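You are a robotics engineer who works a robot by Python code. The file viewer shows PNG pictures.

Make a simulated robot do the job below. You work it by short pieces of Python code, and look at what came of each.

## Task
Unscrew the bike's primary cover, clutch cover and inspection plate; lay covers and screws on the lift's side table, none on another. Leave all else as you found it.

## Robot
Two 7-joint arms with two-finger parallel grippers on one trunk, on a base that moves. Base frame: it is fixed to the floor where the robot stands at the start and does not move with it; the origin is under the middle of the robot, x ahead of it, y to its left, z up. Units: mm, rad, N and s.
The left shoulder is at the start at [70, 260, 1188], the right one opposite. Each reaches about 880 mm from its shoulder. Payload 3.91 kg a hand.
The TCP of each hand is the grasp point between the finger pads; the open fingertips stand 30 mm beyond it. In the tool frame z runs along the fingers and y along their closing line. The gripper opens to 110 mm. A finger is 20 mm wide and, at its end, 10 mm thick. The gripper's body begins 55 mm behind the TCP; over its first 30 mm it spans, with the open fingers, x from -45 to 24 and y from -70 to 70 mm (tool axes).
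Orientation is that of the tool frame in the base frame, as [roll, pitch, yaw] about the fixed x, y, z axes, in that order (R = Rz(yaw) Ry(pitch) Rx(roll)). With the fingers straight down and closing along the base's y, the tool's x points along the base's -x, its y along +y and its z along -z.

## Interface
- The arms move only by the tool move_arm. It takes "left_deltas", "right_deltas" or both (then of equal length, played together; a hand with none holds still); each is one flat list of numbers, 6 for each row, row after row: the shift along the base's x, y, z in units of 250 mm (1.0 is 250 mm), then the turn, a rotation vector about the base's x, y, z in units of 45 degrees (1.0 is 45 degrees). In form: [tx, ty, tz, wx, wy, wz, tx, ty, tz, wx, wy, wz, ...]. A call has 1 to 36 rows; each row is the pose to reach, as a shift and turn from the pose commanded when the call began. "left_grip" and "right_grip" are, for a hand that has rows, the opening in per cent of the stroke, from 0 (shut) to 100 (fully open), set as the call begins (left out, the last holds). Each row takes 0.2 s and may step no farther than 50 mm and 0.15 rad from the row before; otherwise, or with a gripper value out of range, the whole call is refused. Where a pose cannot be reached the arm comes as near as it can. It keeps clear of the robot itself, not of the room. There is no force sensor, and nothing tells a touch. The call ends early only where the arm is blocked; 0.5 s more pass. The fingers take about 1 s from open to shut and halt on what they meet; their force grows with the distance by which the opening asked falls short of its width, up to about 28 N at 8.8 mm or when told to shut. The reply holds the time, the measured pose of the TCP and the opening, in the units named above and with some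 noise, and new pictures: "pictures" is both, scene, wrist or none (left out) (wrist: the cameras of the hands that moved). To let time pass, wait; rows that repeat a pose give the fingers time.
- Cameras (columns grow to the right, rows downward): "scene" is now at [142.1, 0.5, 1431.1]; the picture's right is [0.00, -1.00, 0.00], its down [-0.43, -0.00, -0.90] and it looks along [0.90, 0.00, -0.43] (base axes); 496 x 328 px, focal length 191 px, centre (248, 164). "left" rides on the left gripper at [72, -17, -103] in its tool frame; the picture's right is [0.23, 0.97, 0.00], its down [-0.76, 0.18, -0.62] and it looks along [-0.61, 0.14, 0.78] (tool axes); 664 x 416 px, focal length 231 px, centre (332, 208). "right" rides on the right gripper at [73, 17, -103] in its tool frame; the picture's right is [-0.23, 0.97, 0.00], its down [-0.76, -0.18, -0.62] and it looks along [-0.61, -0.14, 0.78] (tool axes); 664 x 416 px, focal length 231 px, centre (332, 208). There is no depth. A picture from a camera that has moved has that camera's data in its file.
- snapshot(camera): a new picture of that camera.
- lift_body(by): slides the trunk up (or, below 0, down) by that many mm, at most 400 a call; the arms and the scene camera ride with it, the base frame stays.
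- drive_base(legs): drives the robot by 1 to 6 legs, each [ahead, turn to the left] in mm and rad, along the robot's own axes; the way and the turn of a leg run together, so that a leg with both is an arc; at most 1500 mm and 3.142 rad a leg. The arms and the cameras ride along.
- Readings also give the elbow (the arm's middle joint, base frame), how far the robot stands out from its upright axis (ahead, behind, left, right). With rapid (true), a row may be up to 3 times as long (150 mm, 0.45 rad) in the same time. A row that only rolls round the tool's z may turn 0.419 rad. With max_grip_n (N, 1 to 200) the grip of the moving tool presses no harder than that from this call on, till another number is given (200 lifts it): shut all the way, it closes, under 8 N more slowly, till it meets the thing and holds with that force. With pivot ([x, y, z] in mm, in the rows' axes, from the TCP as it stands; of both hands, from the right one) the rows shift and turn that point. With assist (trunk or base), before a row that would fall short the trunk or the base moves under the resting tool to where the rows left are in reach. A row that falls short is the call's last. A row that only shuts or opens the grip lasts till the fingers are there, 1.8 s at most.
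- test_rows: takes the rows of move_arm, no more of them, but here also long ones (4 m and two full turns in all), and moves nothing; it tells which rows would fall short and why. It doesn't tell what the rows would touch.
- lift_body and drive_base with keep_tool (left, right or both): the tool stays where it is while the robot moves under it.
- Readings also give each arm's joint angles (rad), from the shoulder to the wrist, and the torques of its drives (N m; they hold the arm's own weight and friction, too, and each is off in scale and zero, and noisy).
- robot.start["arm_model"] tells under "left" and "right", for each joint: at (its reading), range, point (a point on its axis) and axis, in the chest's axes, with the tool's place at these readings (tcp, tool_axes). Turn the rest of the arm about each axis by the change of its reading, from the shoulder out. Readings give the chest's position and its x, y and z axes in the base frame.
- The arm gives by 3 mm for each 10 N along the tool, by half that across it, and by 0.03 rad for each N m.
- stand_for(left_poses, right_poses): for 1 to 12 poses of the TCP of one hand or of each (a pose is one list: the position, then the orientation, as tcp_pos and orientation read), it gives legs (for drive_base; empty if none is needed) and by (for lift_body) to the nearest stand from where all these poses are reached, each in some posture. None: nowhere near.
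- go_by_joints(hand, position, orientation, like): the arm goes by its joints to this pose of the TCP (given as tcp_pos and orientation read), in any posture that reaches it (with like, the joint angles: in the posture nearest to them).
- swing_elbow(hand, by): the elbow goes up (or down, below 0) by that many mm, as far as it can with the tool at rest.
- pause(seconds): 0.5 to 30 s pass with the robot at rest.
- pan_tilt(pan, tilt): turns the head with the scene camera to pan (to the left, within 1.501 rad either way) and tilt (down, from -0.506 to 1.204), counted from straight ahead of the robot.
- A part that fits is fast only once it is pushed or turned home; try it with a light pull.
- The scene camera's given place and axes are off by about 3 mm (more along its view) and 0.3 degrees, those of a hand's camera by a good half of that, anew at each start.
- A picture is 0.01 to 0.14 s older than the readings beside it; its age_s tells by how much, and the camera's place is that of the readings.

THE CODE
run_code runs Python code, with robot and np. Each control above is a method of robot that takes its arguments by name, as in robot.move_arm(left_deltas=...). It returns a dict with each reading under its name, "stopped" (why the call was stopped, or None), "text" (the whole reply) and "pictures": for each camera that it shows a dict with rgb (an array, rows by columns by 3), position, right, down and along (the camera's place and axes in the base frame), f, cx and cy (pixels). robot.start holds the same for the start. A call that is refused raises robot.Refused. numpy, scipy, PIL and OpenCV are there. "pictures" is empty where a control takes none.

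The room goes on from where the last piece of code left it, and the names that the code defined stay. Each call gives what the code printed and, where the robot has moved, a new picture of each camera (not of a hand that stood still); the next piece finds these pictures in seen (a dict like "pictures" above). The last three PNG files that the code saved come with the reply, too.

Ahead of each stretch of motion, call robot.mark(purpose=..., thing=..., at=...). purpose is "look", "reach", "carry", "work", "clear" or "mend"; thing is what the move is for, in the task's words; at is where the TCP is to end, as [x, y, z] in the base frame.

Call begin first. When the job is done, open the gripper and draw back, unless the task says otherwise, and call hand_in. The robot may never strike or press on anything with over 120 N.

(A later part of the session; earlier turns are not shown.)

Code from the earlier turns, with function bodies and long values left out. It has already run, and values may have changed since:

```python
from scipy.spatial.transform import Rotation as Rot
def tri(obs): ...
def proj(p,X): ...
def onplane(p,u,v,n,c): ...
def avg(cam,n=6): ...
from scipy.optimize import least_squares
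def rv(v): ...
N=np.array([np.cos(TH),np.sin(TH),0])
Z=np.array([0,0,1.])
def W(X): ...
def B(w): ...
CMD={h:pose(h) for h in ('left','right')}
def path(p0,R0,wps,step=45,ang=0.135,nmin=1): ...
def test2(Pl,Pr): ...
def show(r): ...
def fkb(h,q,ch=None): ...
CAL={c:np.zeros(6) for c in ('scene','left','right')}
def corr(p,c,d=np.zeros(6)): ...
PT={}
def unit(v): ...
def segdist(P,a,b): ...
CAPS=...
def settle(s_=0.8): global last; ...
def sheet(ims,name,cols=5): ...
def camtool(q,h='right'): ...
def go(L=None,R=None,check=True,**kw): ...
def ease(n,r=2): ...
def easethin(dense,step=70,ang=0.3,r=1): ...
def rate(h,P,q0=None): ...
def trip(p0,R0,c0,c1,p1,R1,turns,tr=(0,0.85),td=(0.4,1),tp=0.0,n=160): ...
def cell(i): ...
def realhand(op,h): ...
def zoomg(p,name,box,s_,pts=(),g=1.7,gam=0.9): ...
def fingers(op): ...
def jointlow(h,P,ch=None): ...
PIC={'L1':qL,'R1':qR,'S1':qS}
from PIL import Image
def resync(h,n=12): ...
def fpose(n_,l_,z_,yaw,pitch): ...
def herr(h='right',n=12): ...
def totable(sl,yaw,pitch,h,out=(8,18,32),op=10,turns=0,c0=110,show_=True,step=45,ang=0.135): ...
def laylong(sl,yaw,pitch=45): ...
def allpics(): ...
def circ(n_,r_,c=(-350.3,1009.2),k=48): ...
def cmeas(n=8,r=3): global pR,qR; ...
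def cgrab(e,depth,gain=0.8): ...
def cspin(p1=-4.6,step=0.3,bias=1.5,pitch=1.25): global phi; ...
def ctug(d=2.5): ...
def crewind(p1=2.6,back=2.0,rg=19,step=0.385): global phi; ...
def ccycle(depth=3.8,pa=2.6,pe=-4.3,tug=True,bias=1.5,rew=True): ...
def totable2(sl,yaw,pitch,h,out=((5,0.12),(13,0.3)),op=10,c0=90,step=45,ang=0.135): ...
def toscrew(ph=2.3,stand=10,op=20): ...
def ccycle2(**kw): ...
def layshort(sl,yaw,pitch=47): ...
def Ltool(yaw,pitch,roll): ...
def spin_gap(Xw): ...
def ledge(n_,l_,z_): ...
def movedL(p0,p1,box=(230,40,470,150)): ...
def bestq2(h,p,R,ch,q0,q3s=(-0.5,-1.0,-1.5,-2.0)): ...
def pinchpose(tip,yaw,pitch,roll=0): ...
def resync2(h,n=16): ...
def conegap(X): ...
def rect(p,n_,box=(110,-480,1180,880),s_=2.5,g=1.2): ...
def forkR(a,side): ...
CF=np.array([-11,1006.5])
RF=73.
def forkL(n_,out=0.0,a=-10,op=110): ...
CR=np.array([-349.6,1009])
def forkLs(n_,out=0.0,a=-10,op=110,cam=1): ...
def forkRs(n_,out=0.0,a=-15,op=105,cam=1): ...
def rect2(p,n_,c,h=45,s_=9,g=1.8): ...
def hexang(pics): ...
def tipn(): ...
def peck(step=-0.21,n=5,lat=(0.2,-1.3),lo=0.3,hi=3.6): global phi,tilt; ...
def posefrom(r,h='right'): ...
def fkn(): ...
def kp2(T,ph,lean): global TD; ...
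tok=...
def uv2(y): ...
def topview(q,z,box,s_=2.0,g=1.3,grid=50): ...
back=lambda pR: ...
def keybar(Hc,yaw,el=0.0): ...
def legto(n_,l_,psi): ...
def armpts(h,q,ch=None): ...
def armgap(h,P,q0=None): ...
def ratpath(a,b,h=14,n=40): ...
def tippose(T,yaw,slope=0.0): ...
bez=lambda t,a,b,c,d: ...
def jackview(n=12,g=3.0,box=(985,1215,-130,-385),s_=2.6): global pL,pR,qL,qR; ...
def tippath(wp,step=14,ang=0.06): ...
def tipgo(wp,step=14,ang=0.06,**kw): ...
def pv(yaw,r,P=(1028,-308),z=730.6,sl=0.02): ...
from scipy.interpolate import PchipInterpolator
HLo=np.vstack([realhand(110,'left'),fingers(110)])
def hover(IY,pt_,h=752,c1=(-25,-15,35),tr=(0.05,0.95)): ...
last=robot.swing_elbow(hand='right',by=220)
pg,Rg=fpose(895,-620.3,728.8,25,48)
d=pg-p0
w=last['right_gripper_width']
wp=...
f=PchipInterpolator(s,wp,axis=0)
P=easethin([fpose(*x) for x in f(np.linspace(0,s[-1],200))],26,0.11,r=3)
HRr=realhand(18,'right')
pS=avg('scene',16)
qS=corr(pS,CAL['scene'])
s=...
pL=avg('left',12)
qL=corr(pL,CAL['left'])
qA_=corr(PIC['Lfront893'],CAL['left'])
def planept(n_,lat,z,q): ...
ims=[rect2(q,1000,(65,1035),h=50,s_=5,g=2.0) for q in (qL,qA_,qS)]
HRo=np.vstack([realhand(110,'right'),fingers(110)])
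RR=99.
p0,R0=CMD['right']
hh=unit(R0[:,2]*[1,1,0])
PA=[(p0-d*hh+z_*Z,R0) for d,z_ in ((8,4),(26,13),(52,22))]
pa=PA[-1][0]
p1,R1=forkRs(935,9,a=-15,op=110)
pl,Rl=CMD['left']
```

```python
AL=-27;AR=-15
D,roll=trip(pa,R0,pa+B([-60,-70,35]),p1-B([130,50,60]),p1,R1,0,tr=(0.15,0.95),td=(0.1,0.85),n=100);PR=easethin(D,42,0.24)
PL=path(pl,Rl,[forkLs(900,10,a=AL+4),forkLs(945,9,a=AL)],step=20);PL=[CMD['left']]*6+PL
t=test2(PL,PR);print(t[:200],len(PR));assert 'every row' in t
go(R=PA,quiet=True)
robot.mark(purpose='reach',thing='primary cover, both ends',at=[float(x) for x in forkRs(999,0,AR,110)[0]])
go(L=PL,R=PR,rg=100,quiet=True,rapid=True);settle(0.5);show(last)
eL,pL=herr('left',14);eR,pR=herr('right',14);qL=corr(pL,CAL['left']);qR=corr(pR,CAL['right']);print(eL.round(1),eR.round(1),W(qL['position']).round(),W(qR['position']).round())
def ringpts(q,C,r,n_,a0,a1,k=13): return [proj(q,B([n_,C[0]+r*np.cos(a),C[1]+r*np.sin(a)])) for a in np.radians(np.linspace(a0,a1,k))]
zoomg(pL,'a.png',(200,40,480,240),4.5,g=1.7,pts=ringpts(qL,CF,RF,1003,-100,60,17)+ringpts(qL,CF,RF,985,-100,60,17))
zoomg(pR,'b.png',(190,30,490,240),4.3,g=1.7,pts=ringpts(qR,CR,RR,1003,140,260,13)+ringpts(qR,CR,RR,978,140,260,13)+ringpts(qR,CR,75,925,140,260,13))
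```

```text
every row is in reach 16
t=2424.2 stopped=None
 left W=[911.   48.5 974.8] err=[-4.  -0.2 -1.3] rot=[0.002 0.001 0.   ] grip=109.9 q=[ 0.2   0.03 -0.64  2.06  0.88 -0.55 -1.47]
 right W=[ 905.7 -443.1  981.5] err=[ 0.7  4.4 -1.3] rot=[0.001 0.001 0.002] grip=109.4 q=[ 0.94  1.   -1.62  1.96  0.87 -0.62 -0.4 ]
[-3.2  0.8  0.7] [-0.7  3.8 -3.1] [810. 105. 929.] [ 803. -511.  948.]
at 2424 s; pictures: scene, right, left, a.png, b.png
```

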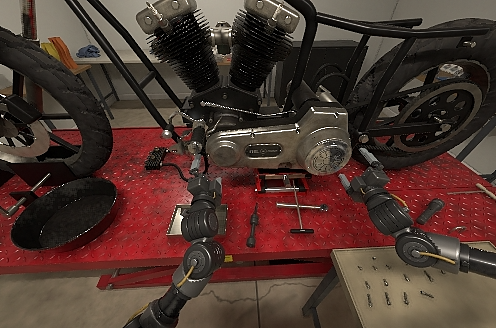

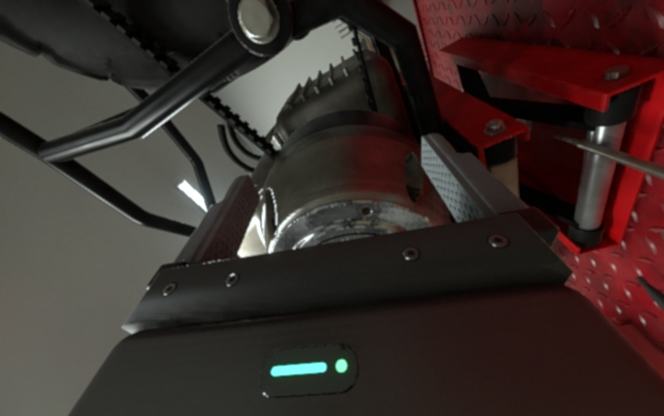

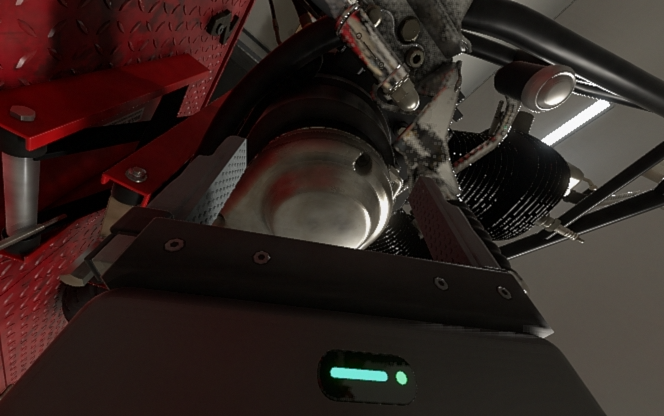

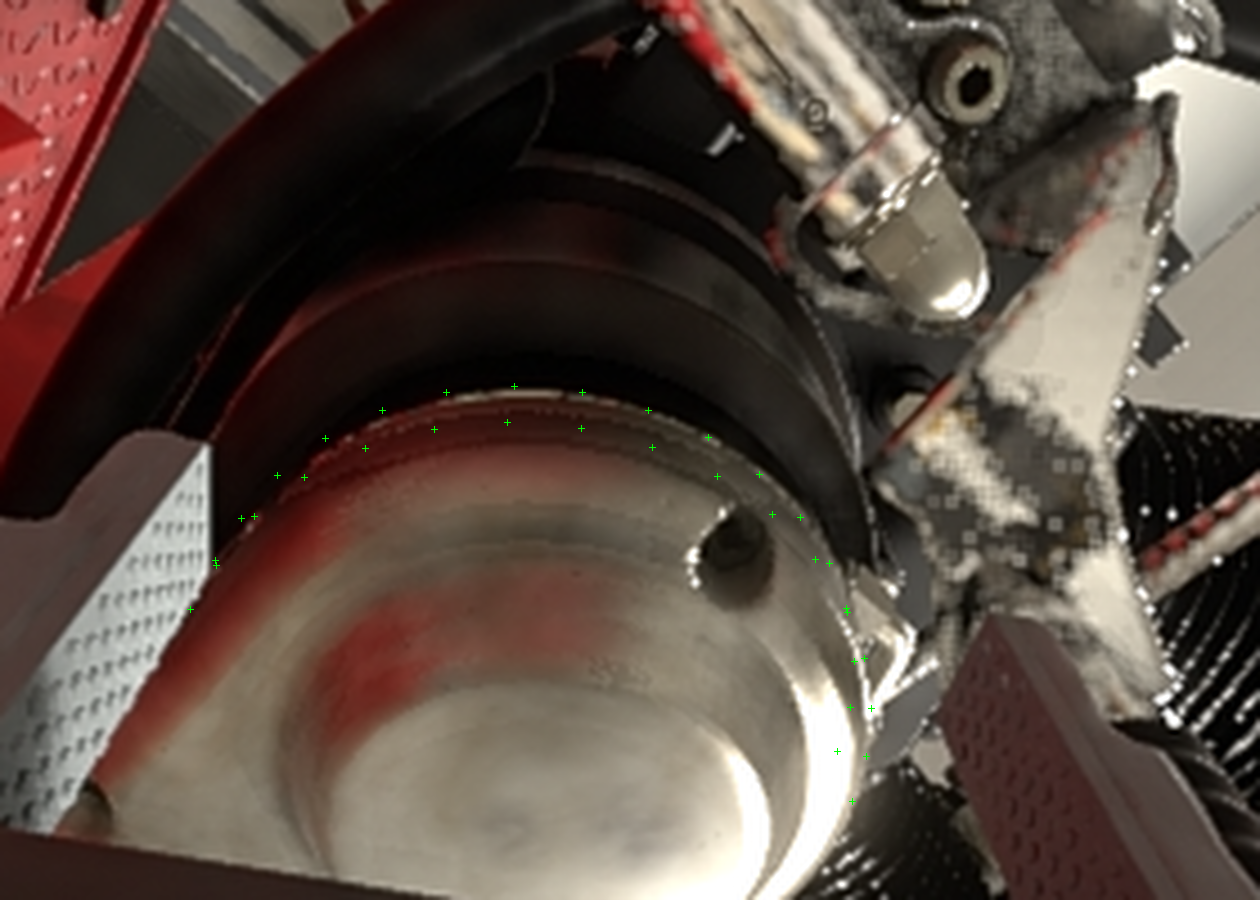

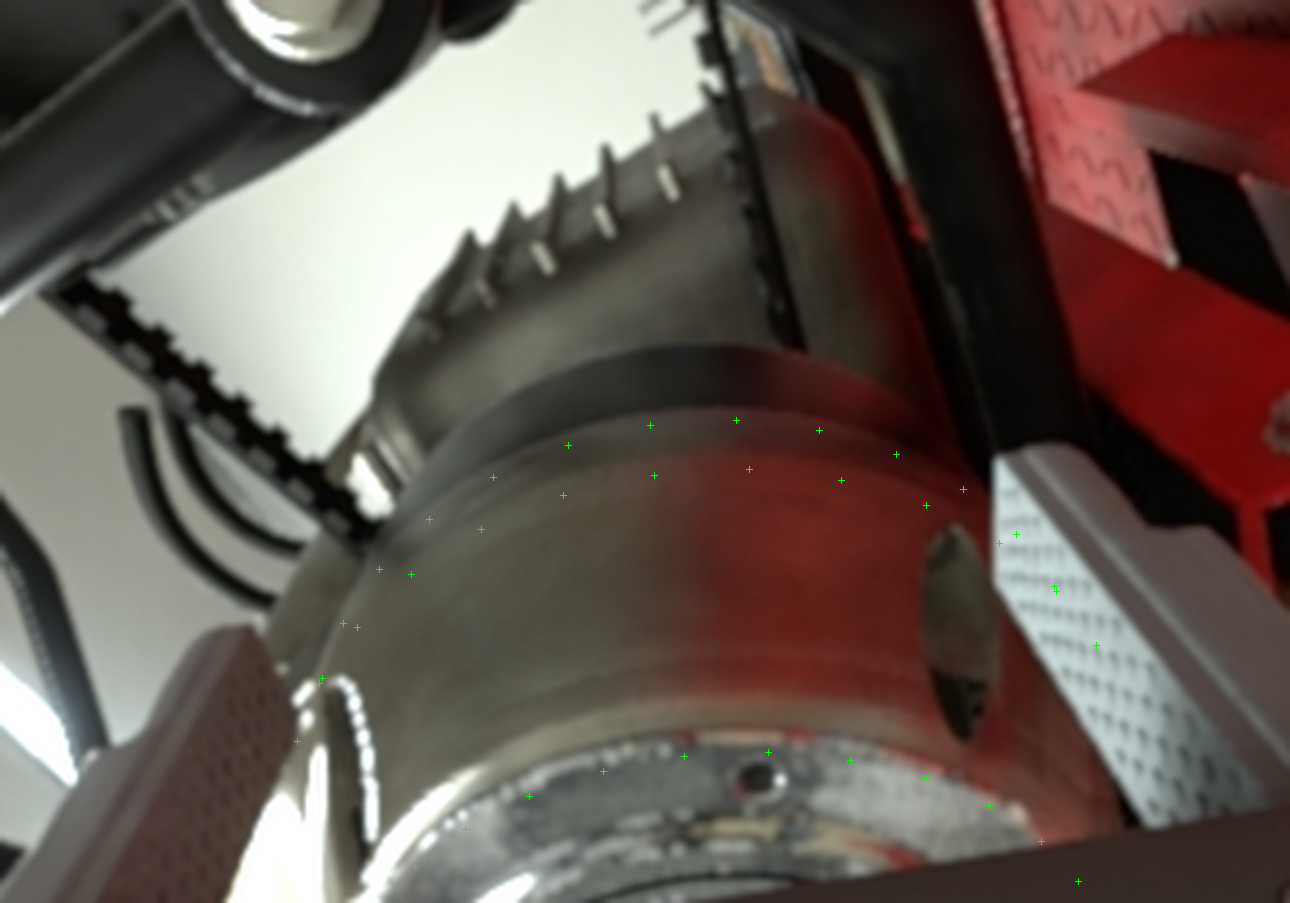

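```python
qL0=[l for l in [qA_]][0];u0=proj(qA_,B([1000,75.8,1027.3]))
Xb,res_=tri([(qA_,*u0),(qL,200+870/4.5,40+468/4.5)]);print('bracket corner',W(Xb).round(1),res_)
def onn(q,uv,n_): return W(onplane(q,uv[0],uv[1],N,n_))
def circfit(P):
    A=np.c_[2*P,np.ones(len(P))];x=np.linalg.lstsq(A,(P**2).sum(1),rcond=None)[0];return x[:2].round(1),np.sqrt(x[2]+x[:2]@x[:2]).round(1)
rimL=[(200+x/4.5,40+y/4.5) for x,y in ((222,558),(252,520),(337,443),(400,413),(450,399),(520,391),(590,396),(660,414),(710,438),(765,474),(808,522),(843,580))]
rimR=[(190+x/4.3,30+y/4.3) for x,y in ((385,535),(440,490),(520,450),(600,421),(660,410),(720,407),(790,411),(860,425),(920,447),(975,478))]
dscR=[(190+x/4.3,30+y/4.3) for x,y in ((385,870),(440,820),(520,776),(600,750),(690,735),(790,732),(870,742),(950,769),(1020,808))]
for nm,q,uvs,C,ns in (('front',qL,rimL,CF,(998,1003,1008)),('rear',qR,rimR,CR,(998,1003,1008)),('disc',qR,dscR,CR,(922,927))):
    for n_ in ns:
        P=np.array([onn(q,uv,n_)[1:] for uv in uvs]);print(nm,n_,circfit(P),'r about model centre',np.linalg.norm(P-C,axis=1).round(1))
print('C2 hole',onn(qR,(190+760/4.3,30+779/4.3),923).round(1),'P3 hole',onn(qL,(200+735/4.5,40+548/4.5),991).round(1))
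```

```text
bracket corner [1026.8   71.8 1033.9] [array([ 0.3, -1.3]), array([-0.7,  1.2])]
front 998 (array([  -8.5, 1006.7]), np.float64(72.0)) r about model centre [72.4 71.5 72.4 73.  73.4 73.9 74.3 74.6 74.5 74.8 74.3 74.2]
front 1003 (array([ -11.5, 1008.7]), np.float64(74.0)) r about model centre [72.6 71.2 71.2 71.5 71.8 72.2 72.6 73.1 73.1 73.7 73.6 74.1]
front 1008 (array([ -14.5, 1010.8]), np.float64(75.9)) r about model centre [73.  71.1 70.2 70.1 70.2 70.5 70.9 71.5 71.7 72.7 73.  74.2]
rear 998 (array([-350. , 1009.4]), np.float64(103.3)) r about model centre [103.9 103.9 103.2 103.7 103.7 103.5 103.4 103.4 103.3 103. ]
rear 1003 (array([-345.9, 1011. ]), np.float64(106.0)) r about model centre [103.  102.6 101.6 101.9 101.9 101.7 101.8 102.  102.1 102.2]
rear 1008 (array([-341.7, 1012.6]), np.float64(108.6)) r about model centre [102.1 101.4 100.  100.2 100.1 100.  100.2 100.6 101.  101.5]
disc 922 (array([-357.8, 1006.8]), np.float64(73.2)) r about model centre [79.9 80.8 81.4 81.5 81.4 81.4 81.1 79.9 78.7]
disc 927 (array([-351.4, 1009.3]), np.float64(76.2)) r about model centre [78.  78.1 78.  77.8 77.6 77.7 77.7 77.  76.6]
C2 hole [ 923.  -411.9  974.3] P3 hole [ 991.    51.2 1008.7]
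at 2424 s; pictures: none, as the robot has not moved
```

```python
RR=102.;RF=72.8;OL=B(eL);OR=B(eR)
fL=lambda n_,o: (lambda pR:(pR[0]-OL,pR[1]))(forkLs(n_,o,a=AL,op=110))
fR=lambda n_,o: (lambda pR:(pR[0]-OR,pR[1]))(forkRs(n_,o,a=AR,op=110))
PL=[fL(n_,o) for n_,o in ((950,8),(965,7),(982,6),(995,5),(1001,4.5))];PR=[fR(n_,o) for n_,o in ((944,7),(962,7),(981,6),(995,5),(1001,4.5))]
go(L=PL,R=PR,quiet=True);settle(0.5)
s_=robot.snapshot(camera='scene');print([k for k in s_.keys()][:30])
def tqs(n=6):
    o=[]
    for i in range(n):
        r=robot.snapshot(camera='scene')
        r=r if 'left_joint torques' in r else last
        o.append([r['left_joint torques'],r['right_joint torques']])
    return np.mean(o,0),np.std(o,0)
T0q=tqs();print(T0q)
def forkview():
    global pL,pR,qL,qR,eL,eR
    eL,pL=herr('left',12);eR,pR=herr('right',12);qL=corr(pL,CAL['left']);qR=corr(pR,CAL['right']);print('herr',eL.round(1),eR.round(1),'tips',W(camtool(qL,'left')[0]+30*N).round(1),W(camtool(qR,'right')[0]+30*N).round(1),'grips',last['left_gripper_width'],last['right_gripper_width'])
    zoomg(pL,'a.png',(190,60,490,260),4,g=1.7);zoomg(pR,'b.png',(190,60,490,260),4,g=1.7)
forkview()
```

```text
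['stopped', 'text', 'taken', 'pictures']
(array([[13.43, -2.62,  2.27,  6.3 , -0.5 ,  0.97, -0.01],
       [14.01,  4.12,  5.9 ,  2.03,  2.68,  0.39,  0.25]]), array([[0., 0., 0., 0., 0., 0., 0.],
       [0., 0., 0., 0., 0., 0., 0.]]))
herr [-4.1  0.9  2.4] [ 1.4  3.2 -5.1] tips [1001.1   43.9  979.2] [1003.7 -447.7  982.4] grips 109.9 109.4
at 2426 s; pictures: scene, right, left, a.png, b.png
```

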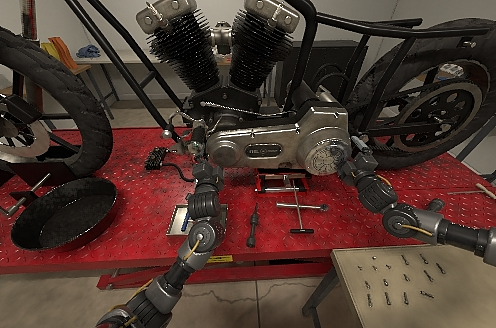

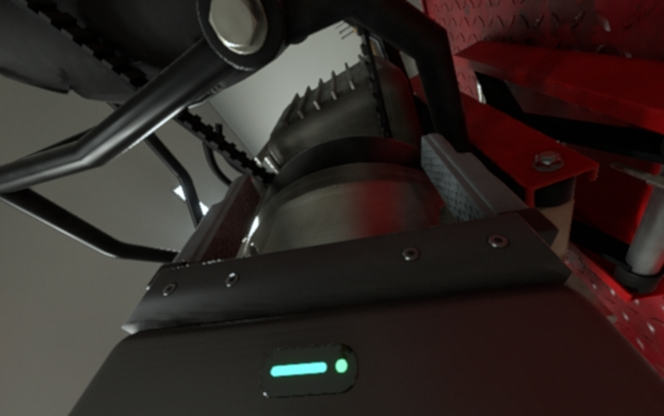

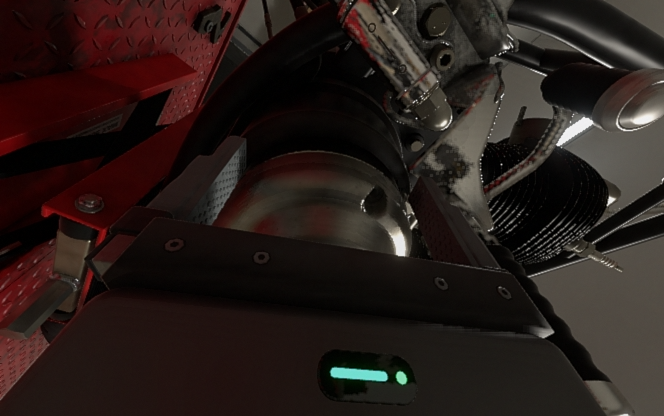

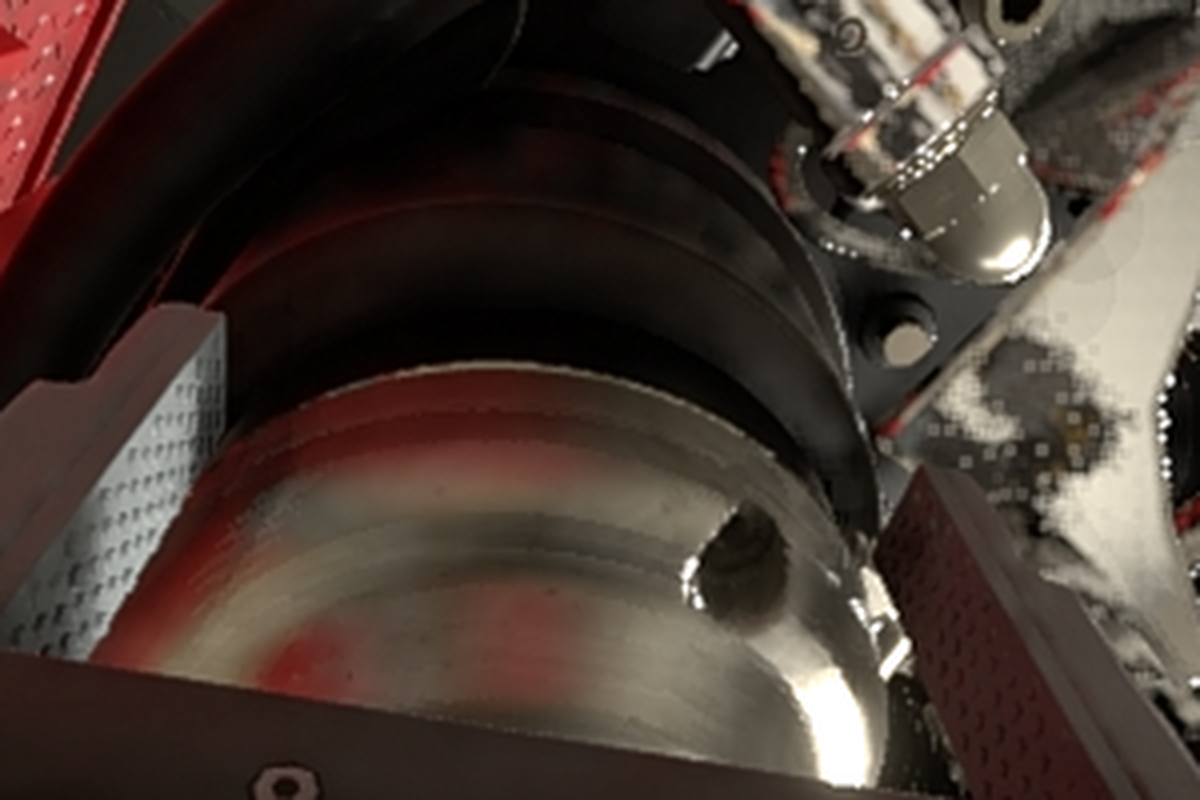

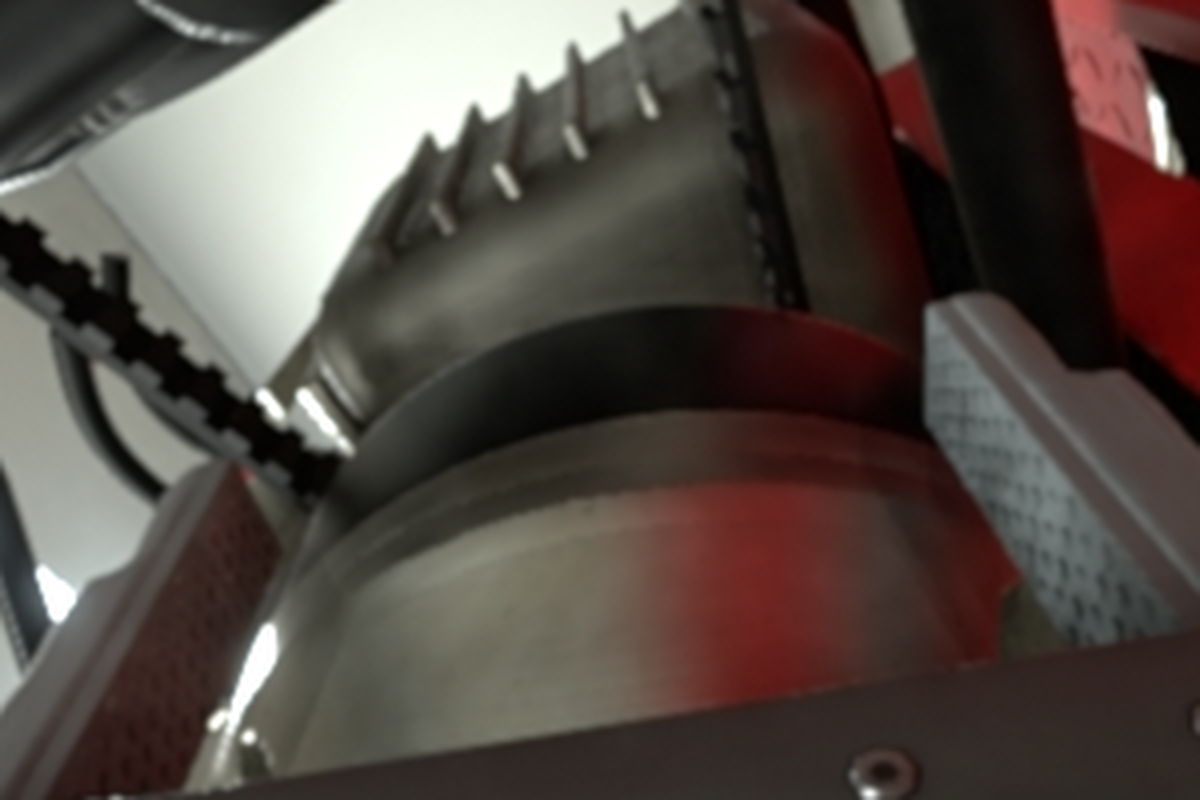

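```python
def conv(pts,x0=190,y0=60,s=4): return [(x0+x/s,y0+y/s) for x,y in pts]
rimL2=conv(((228,452),(270,425),(330,394),(400,372),(460,363),(520,364),(580,374),(640,388),(700,411),(760,447),(800,478),(835,520)))
rimR2=conv(((290,577),(330,545),(390,507),(450,470),(520,445),(600,420),(700,409),(780,412),(860,424),(920,440)))
print([k for k in ('qL1','qR1') if k in globals()])
def camat(h,tips,a):   # camera of the earlier stop: same orientation, shifted
    q=dict(qL if h=='left' else qR);q['position']=B(tips);return q
qL1=camat('left',[810.,105.,929.],0);qR1=camat('right',[803.,-511.,948.],0)
print(W(qL['position']).round(1),W(qR['position']).round(1))
FIT={}
for h,q2,uv2_,q1,uv1,C,r0 in (('left',qL,rimL2,qL1,rimL,CF,73),('right',qR,rimR2,qR1,rimR,CR,101)):
    for n_ in (999,1003,1007):
        P=np.array([onn(q2,uv,n_)[1:] for uv in uv2_]);P1=np.array([onn(q1,uv,n_)[1:] for uv in uv1])
        x=least_squares(lambda c:np.linalg.norm(P-c,axis=1)-r0,C).x;x1=least_squares(lambda c:np.linalg.norm(P1-c,axis=1)-r0,C).x
        pt,Rt=camtool(q2,h);g=[np.linalg.norm(W(pt+Rt@[-10.8,s*55-0.8*(h=='right'),30])[1:]-x)-r0 for s in (-1,1)]
        print(h,n_,'free fit',circfit(P),'centre',x.round(1),'earlier',x1.round(1),'finger gaps (y-,y+)',np.round(g,1),'y axis z %.2f'%Rt[2,1])
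```

```text
[]
[868.6 100.  932. ] [ 871.4 -513.8  949. ]
left 999 free fit (array([  -7. , 1006.7]), np.float64(70.1)) centre [  -9.6 1008.4] earlier [  -9.9 1007.8] finger gaps (y-,y+) [2.7 0.2] y axis z 0.89
left 1003 free fit (array([ -10.2, 1008.9]), np.float64(72.3)) centre [ -10.9 1009.4] earlier [ -10.9 1008.4] finger gaps (y-,y+) [4. 1.] y axis z 0.89
left 1007 free fit (array([ -13.5, 1011.2]), np.float64(74.5)) centre [ -12.2 1010.4] earlier [ -11.9 1008.9] finger gaps (y-,y+) [5.3 1.9] y axis z 0.89
right 999 free fit (array([-357.3, 1005.5]), np.float64(97.7)) centre [-353.8 1006.4] earlier [-353.  1008.9] finger gaps (y-,y+) [2.2 0. ] y axis z -0.97
right 1003 free fit (array([-352.4, 1007.3]), np.float64(100.8)) centre [-352.1 1007.4] earlier [-351.9 1009.3] finger gaps (y-,y+) [3.5 1.9] y axis z -0.97
right 1007 free fit (array([-347.5, 1009.1]), np.float64(103.8)) centre [-350.4 1008.4] earlier [-350.7 1009.7] finger gaps (y-,y+) [4.8 3.8] y axis z -0.97
at 2426 s; pictures: none, as the robot has not moved
```

```python
def jac(h,q,off=np.array([0,0,22.])):
    t,R,_=fkb(h,q);p=t+R@off;J=np.zeros((6,7))
    for i in range(7):
        q2=q.copy();q2[i]+=1e-4;t2,R2,_=fkb(h,q2);J[:3,i]=(t2+R2@off-p)/1e-4/1000;J[3:,i]=Rot.from_matrix(R2@R.T).as_rotvec()/1e-4
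    return J
def force(h,tq0,lam=3.0):
    """force that the hand exerts (W axes), from the change of the drives' torques"""
    J=jac(h,np.array(last[h+'_joint angles']));dt=np.array(last[h+'_joint torques'])-tq0;sg=np.array([0.9,0.9,0.6,0.6,0.25,0.25,0.06])
    A=np.vstack([J.T/sg[:,None],np.c_[np.zeros((3,3)),np.eye(3)/1.0]]);x=np.linalg.lstsq(A,np.r_[dt/sg,0,0,0],rcond=None)[0];return W(x[:3]).round(0),W(x[3:]).round(2)
TQ0={h:np.array(last[h+'_joint torques']) for h in ('left','right')};FK0={h:CMD[h] for h in CMD};E0={'left':eL.copy(),'right':eR.copy()}
robot.mark(purpose='reach',thing='primary cover: clamp it between both hands',at=[float(x) for x in CMD['right'][0]+B([0,10,1])])
(pl,Rl),(pr,Rr)=CMD['left'],CMD['right'];dl=[[0.3,-2.3,3.0],[0.6,-5,4.0],[0.8,-7.6,4.5],[0.8,-9.2,4.7]];dr=[[-0.5,3.2,-0.4],[-1,6,0.2],[-1.2,8.6,0.7],[-1.2,10.2,1.0]]
go(L=[(pl+B(d),Rl) for d in dl],R=[(pr+B(d),Rr) for d in dr],quiet=True);settle(0.6)
forkview();print('deflection',(eL-E0['left']).round(1),(eR-E0['right']).round(1));print(force('left',TQ0['left']),force('right',TQ0['right']));show(last)
```

```text
herr [-3.8  4.9 -0.6] [-0.2  1.  -4.1] tips [1002.1   38.8  981. ] [1000.9 -439.7  984.4] grips 110.0 110.2
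deflection [ 0.2  4.1 -3. ] [-1.6 -2.2  1. ]
(array([  4., -12.,   2.]), array([0.05, 0.15, 0.67])) (array([1., 7., 2.]), array([ 0.07,  0.07, -0.28]))
t=2427.9 stopped=None
 left W=[970.8  38.9 980.4] err=[-4.3  4.6 -1.9] rot=[-0.001  0.003  0.009] grip=110.0 q=[ 0.33  0.02 -0.6   1.88  0.81 -0.56 -1.35]
 right W=[ 972.  -438.2  984.7] err=[ 1.6  2.  -2.4] rot=[-0.005  0.001 -0.005] grip=110.2 q=[ 1.04  0.9  -1.61  1.75  0.71 -0.62 -0.24]
at 2428 s; pictures: scene, right, left, a.png, b.png
```

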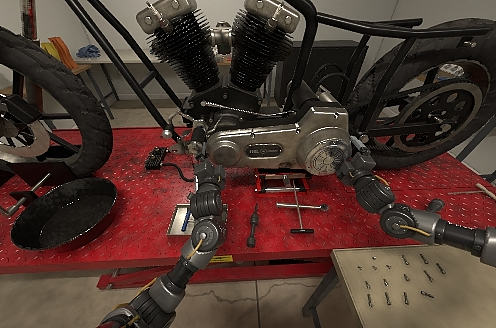

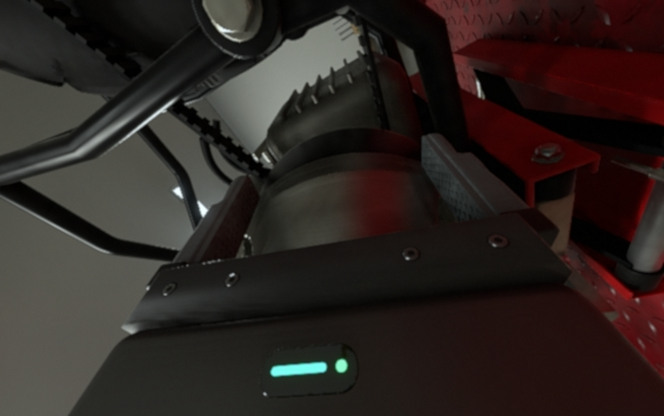

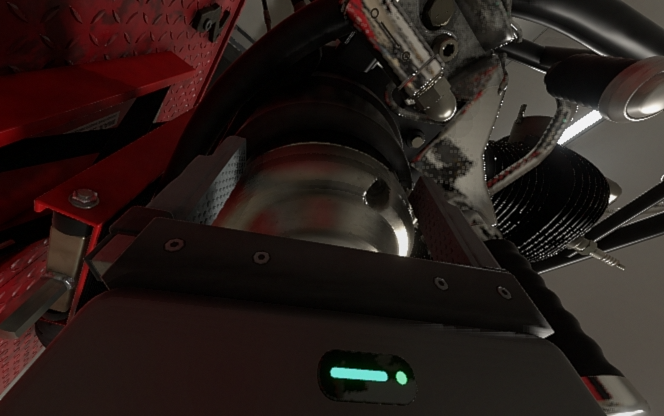

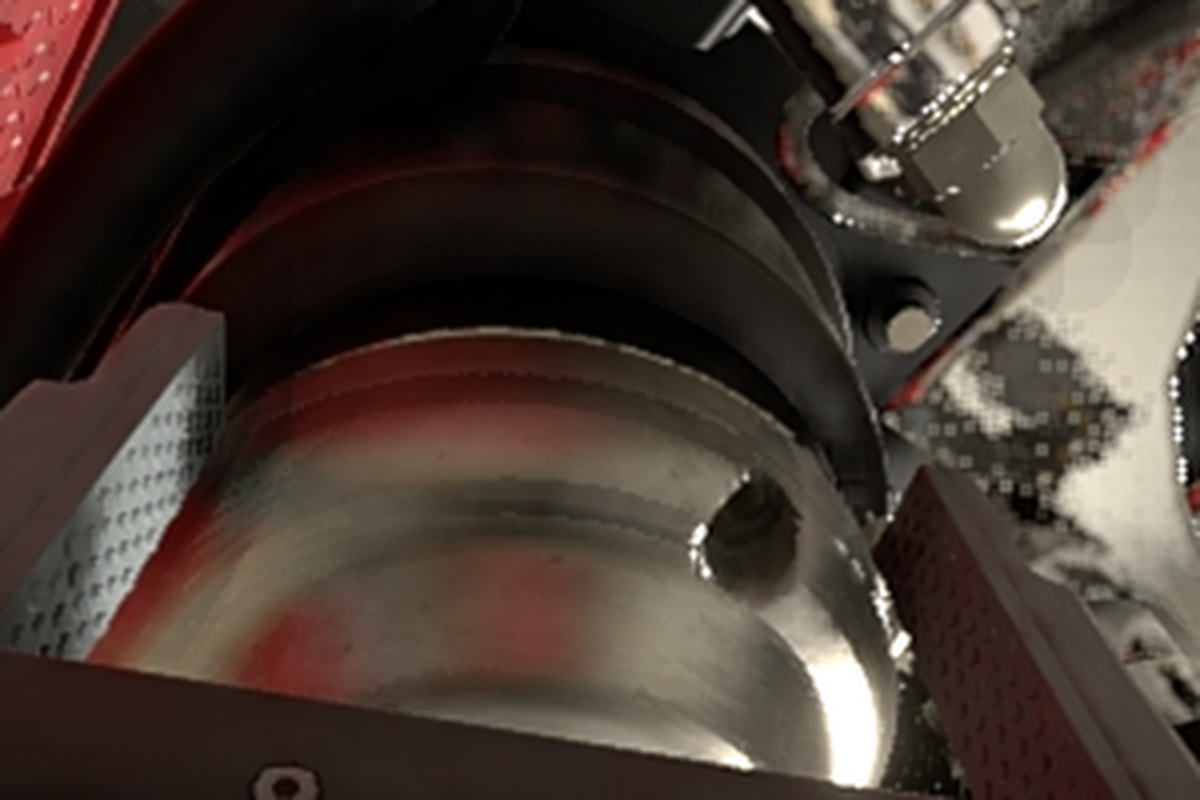

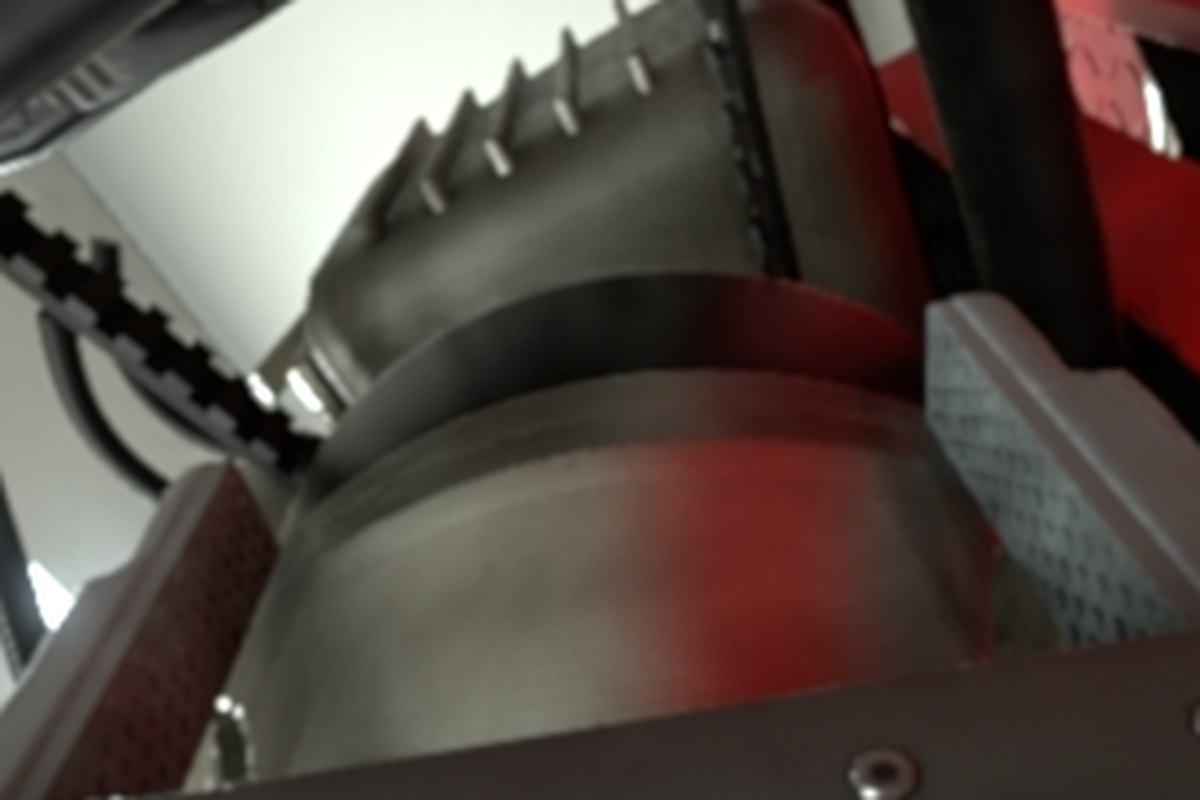

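```python
(pl,Rl),(pr,Rr)=CMD['left'],CMD['right']
go(L=[(pl+B([0,-7,0.4])*t,Rl) for t in (0.3,0.7,1)],R=[(pr+B([0.6,8.3,2.0])*t,Rr) for t in (0.3,0.7,1)],quiet=True);settle(0.6)
forkview();print('deflection',(eL-E0['left']).round(1),(eR-E0['right']).round(1));print(force('left',TQ0['left']),force('right',TQ0['right']));show(last);print(last['left_joint torques'],last['right_joint torques'])
```

```text
herr [-4.9 11.6 -0.6] [-0.5 -7.1 -5.4] tips [1001.1   38.4  981.4] [1001.2 -439.4  985. ] grips 110.1 110.2
deflection [-0.9 10.7 -3. ] [ -1.9 -10.2  -0.3]
(array([  6., -28.,   3.]), array([0.04, 0.13, 1.07])) (array([ 4., 23.,  6.]), array([ 0.02,  0.94, -0.59]))
t=2429.3 stopped=None
 left W=[970.7  38.7 980.5] err=[-4.3 11.3 -2.2] rot=[-0.002  0.008  0.023] grip=110.1 q=[ 0.34  0.   -0.6   1.87  0.83 -0.56 -1.37]
 right W=[ 971.9 -437.9  984.7] err=[ 0.8 -6.1 -4.4] rot=[-0.007  0.007 -0.021] grip=110.2 q=[ 1.04  0.89 -1.6   1.76  0.72 -0.64 -0.25]
[17.24, -13.36, -9.25, 6.27, -6.62, 0.19, -0.05] [16.99, -10.29, 6.63, 10.94, 0.69, 4.13, 0.25]
at 2429 s; pictures: scene, a.png, b.png
```

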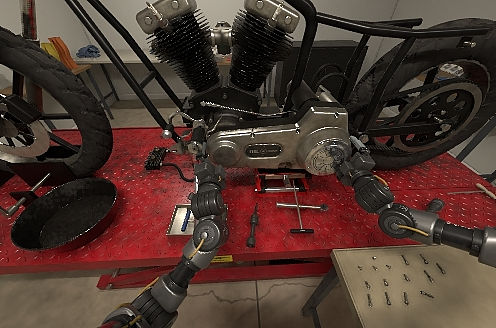

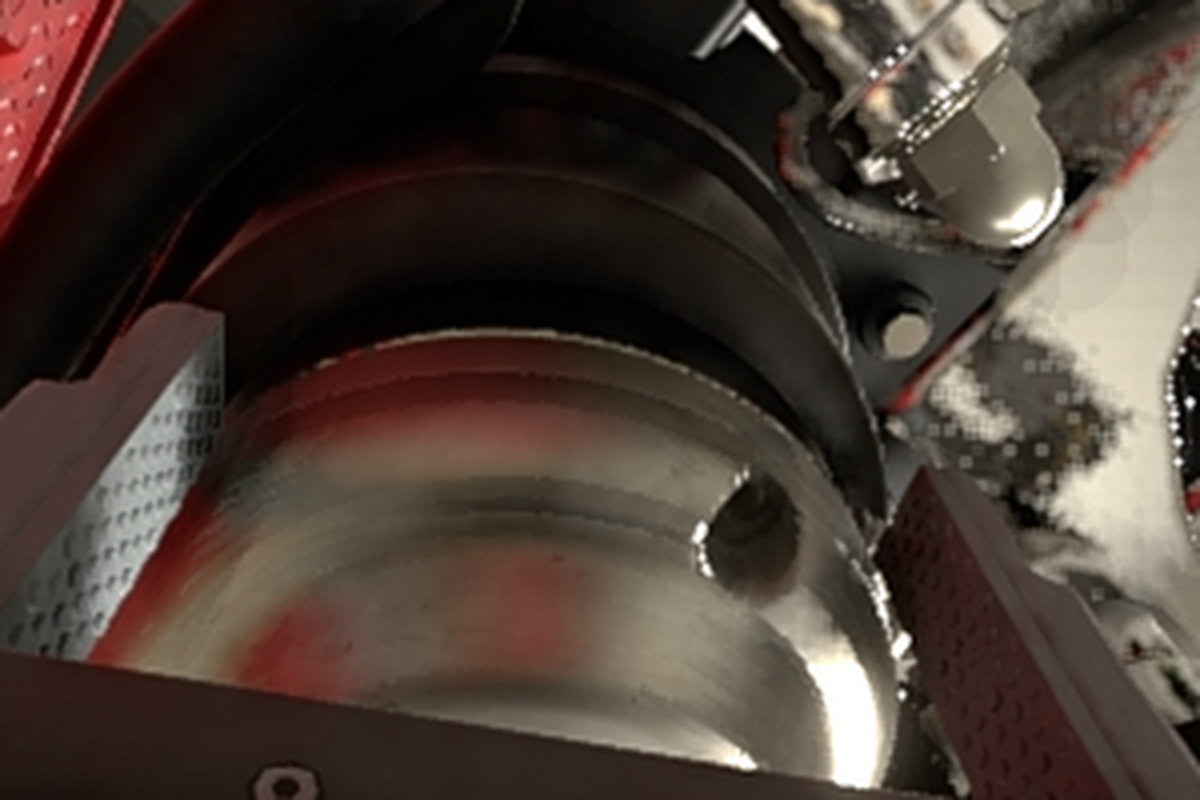

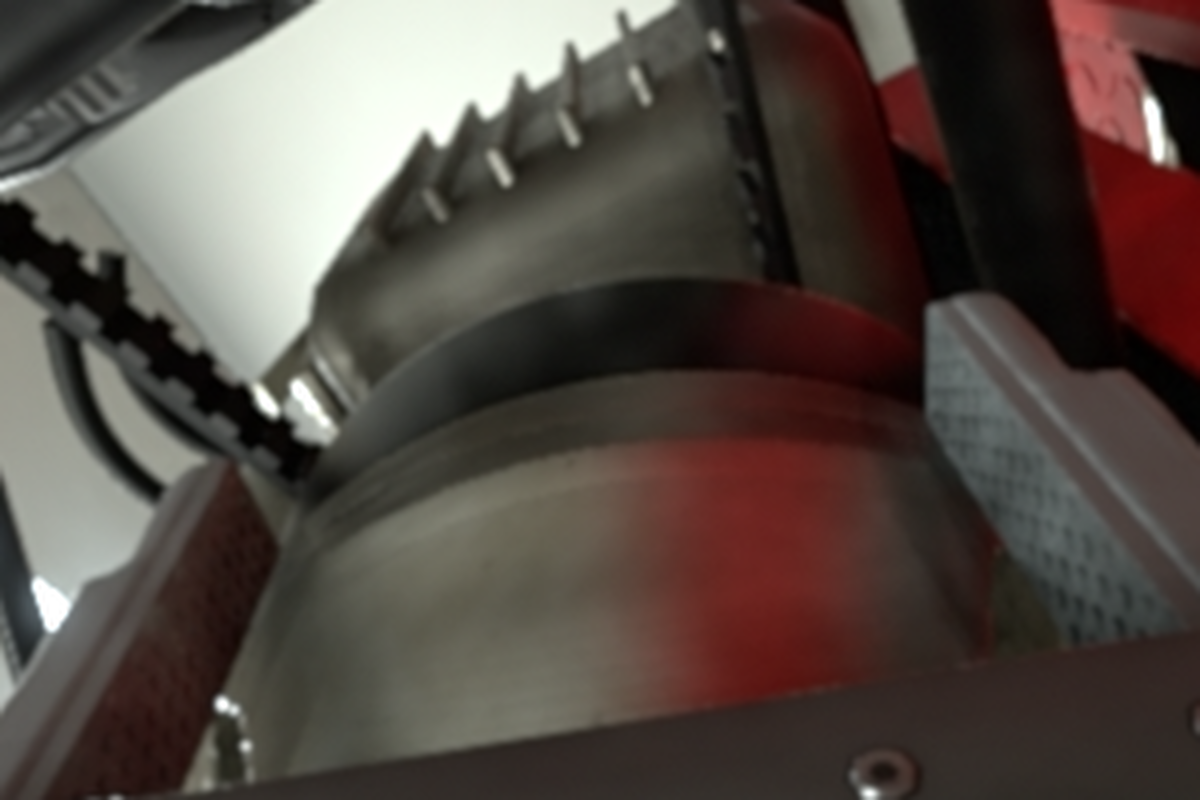

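```python
def toe(pR,ang,d):
    p,R=pR;tp=p+25*R[:,2];R2=rv(Z*ang)@R;return tp+B(d)-25*R2[:,2],R2
(pl,Rl),(pr,Rr)=CMD['left'],CMD['right']
go(L=[toe((pl,Rl),-0.02*t,np.array([0,-2.2,1.2])*t) for t in (0.5,1)],R=[toe((pr,Rr),0.02*t,np.array([0,4,1.8])*t) for t in (0.5,1)],quiet=True)
print(force('left',TQ0['left']),force('right',TQ0['right']),last['stopped']);pLa=avg('left',8);pRa=avg('right',8)
def both(ds,**kw):
    (pl,Rl),(pr,Rr)=CMD['left'],CMD['right'];go(L=[(pl+B(d),Rl) for d in ds],R=[(pr+B(d),Rr) for d in ds],quiet=True,**kw)
robot.mark(purpose='work',thing='primary cover: pull it off its seat',at=[float(x) for x in CMD['right'][0]-90*N])
both([[-1.5,0,0],[-4,0,0],[-7,0,0]]);settle(0.5)
forkview();print(force('left',TQ0['left']),force('right',TQ0['right']),last['stopped']);print(last['left_joint torques'],last['right_joint torques'])
sheet([zoomg(p_,None,(220,90,460,250),2.6,g=1.9) for p_ in (pLa,pL,pRa,pR)],'c.png',2)
```

```text
(array([  4., -35.,   7.]), array([0.12, 0.23, 1.02])) (array([ 7., 30.,  7.]), array([ 0.11,  1.73, -0.58])) None
herr [ 2.9 14.6 -1.7] [  6.4 -11.1  -7.5] tips [1001.9   39.8  981.5] [1001.1 -440.   984.8] grips 110.1 110.3
(array([ -6., -31.,   3.]), array([0.14, 0.25, 0.78])) (array([-3., 29.,  7.]), array([ 0.09,  1.82, -0.31])) None
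[14.96, -14.98, -12.79, 7.78, -7.65, -0.13, -0.15] [15.31, -13.1, 4.63, 14.99, -0.7, 5.08, 0.32]
at 2431 s; pictures: scene, a.png, b.png, c.png
```

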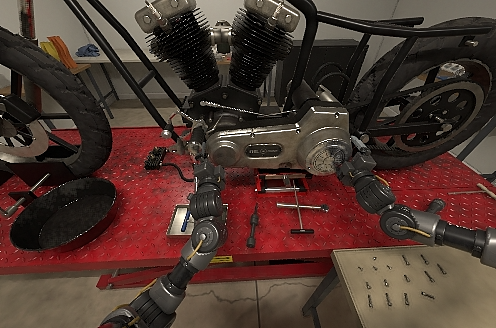

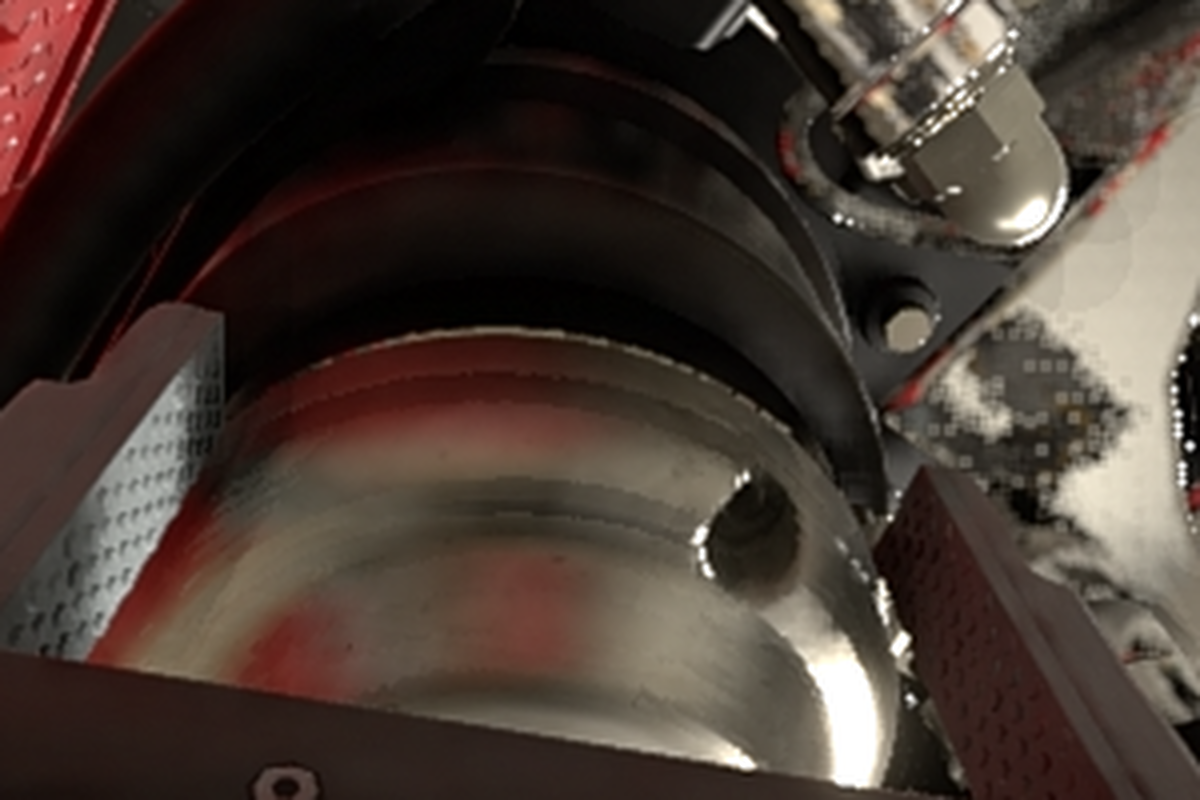

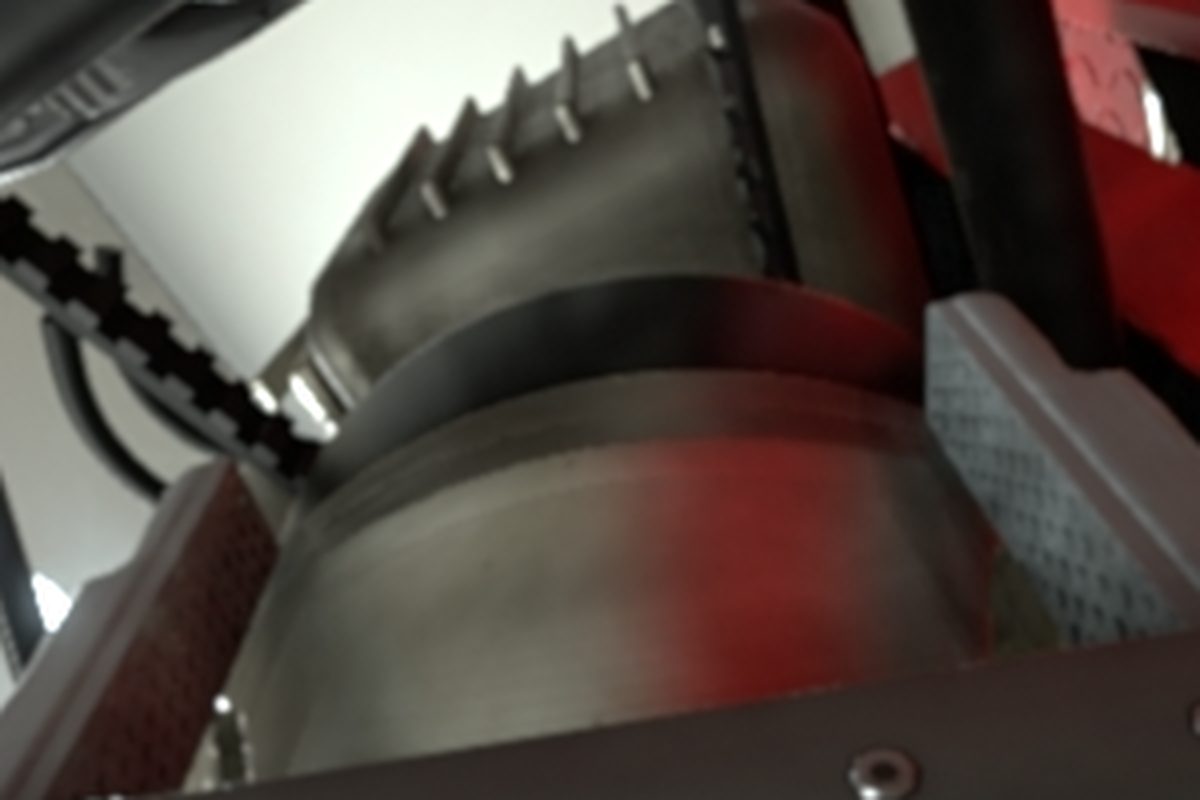

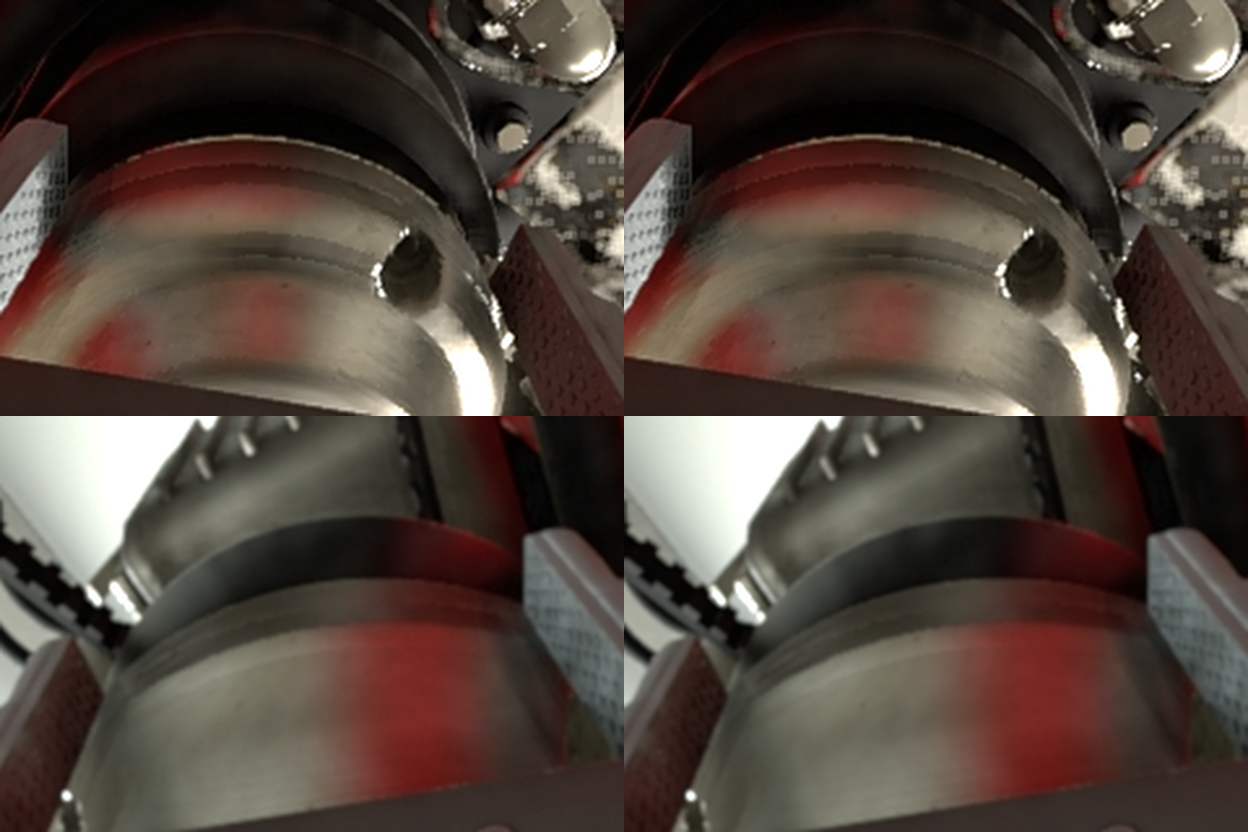

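```python
def tipsn():
    return [W(fkb(h,np.array(last[h+'_joint angles']))[0])[0] for h in ('left','right')]
n0=np.array(tipsn());print(n0.round(1))
for i in range(3):
    both([[-2,0,0],[-5,0,0]]);n1=np.array(tipsn());print((n1-n0).round(1),force('left',TQ0['left'])[0],force('right',TQ0['right'])[0],last['stopped'])
    if (n1-n0).min()<-1.8 or last['stopped']: break
forkview();print(last['left_joint torques'],last['right_joint torques'])
sheet([zoomg(p_,None,(220,90,460,250),2.6,g=1.9) for p_ in (pLa,pL,pRa,pR)],'c.png',2)
```

```text
[970.1 970.9]
[-0.1 -1.7] [-13. -32.  -2.] [-5. 29.  6.] None
[-2.7 -6.3] [-20. -30.  -2.] [-7. 27.  6.] None
herr [ 9.3 13.5 -1.1] [10.4 -9.5 -8.6] tips [998.3  38.6 982.1] [ 995.1 -438.4  983.6] grips 110.1 110.2
[8.79, -14.86, -14.69, 7.47, -7.42, -0.77, -0.39] [14.05, -11.13, 4.36, 14.56, -0.72, 4.94, -0.18]
at 2433 s; pictures: scene, right, a.png, b.png, c.png
```

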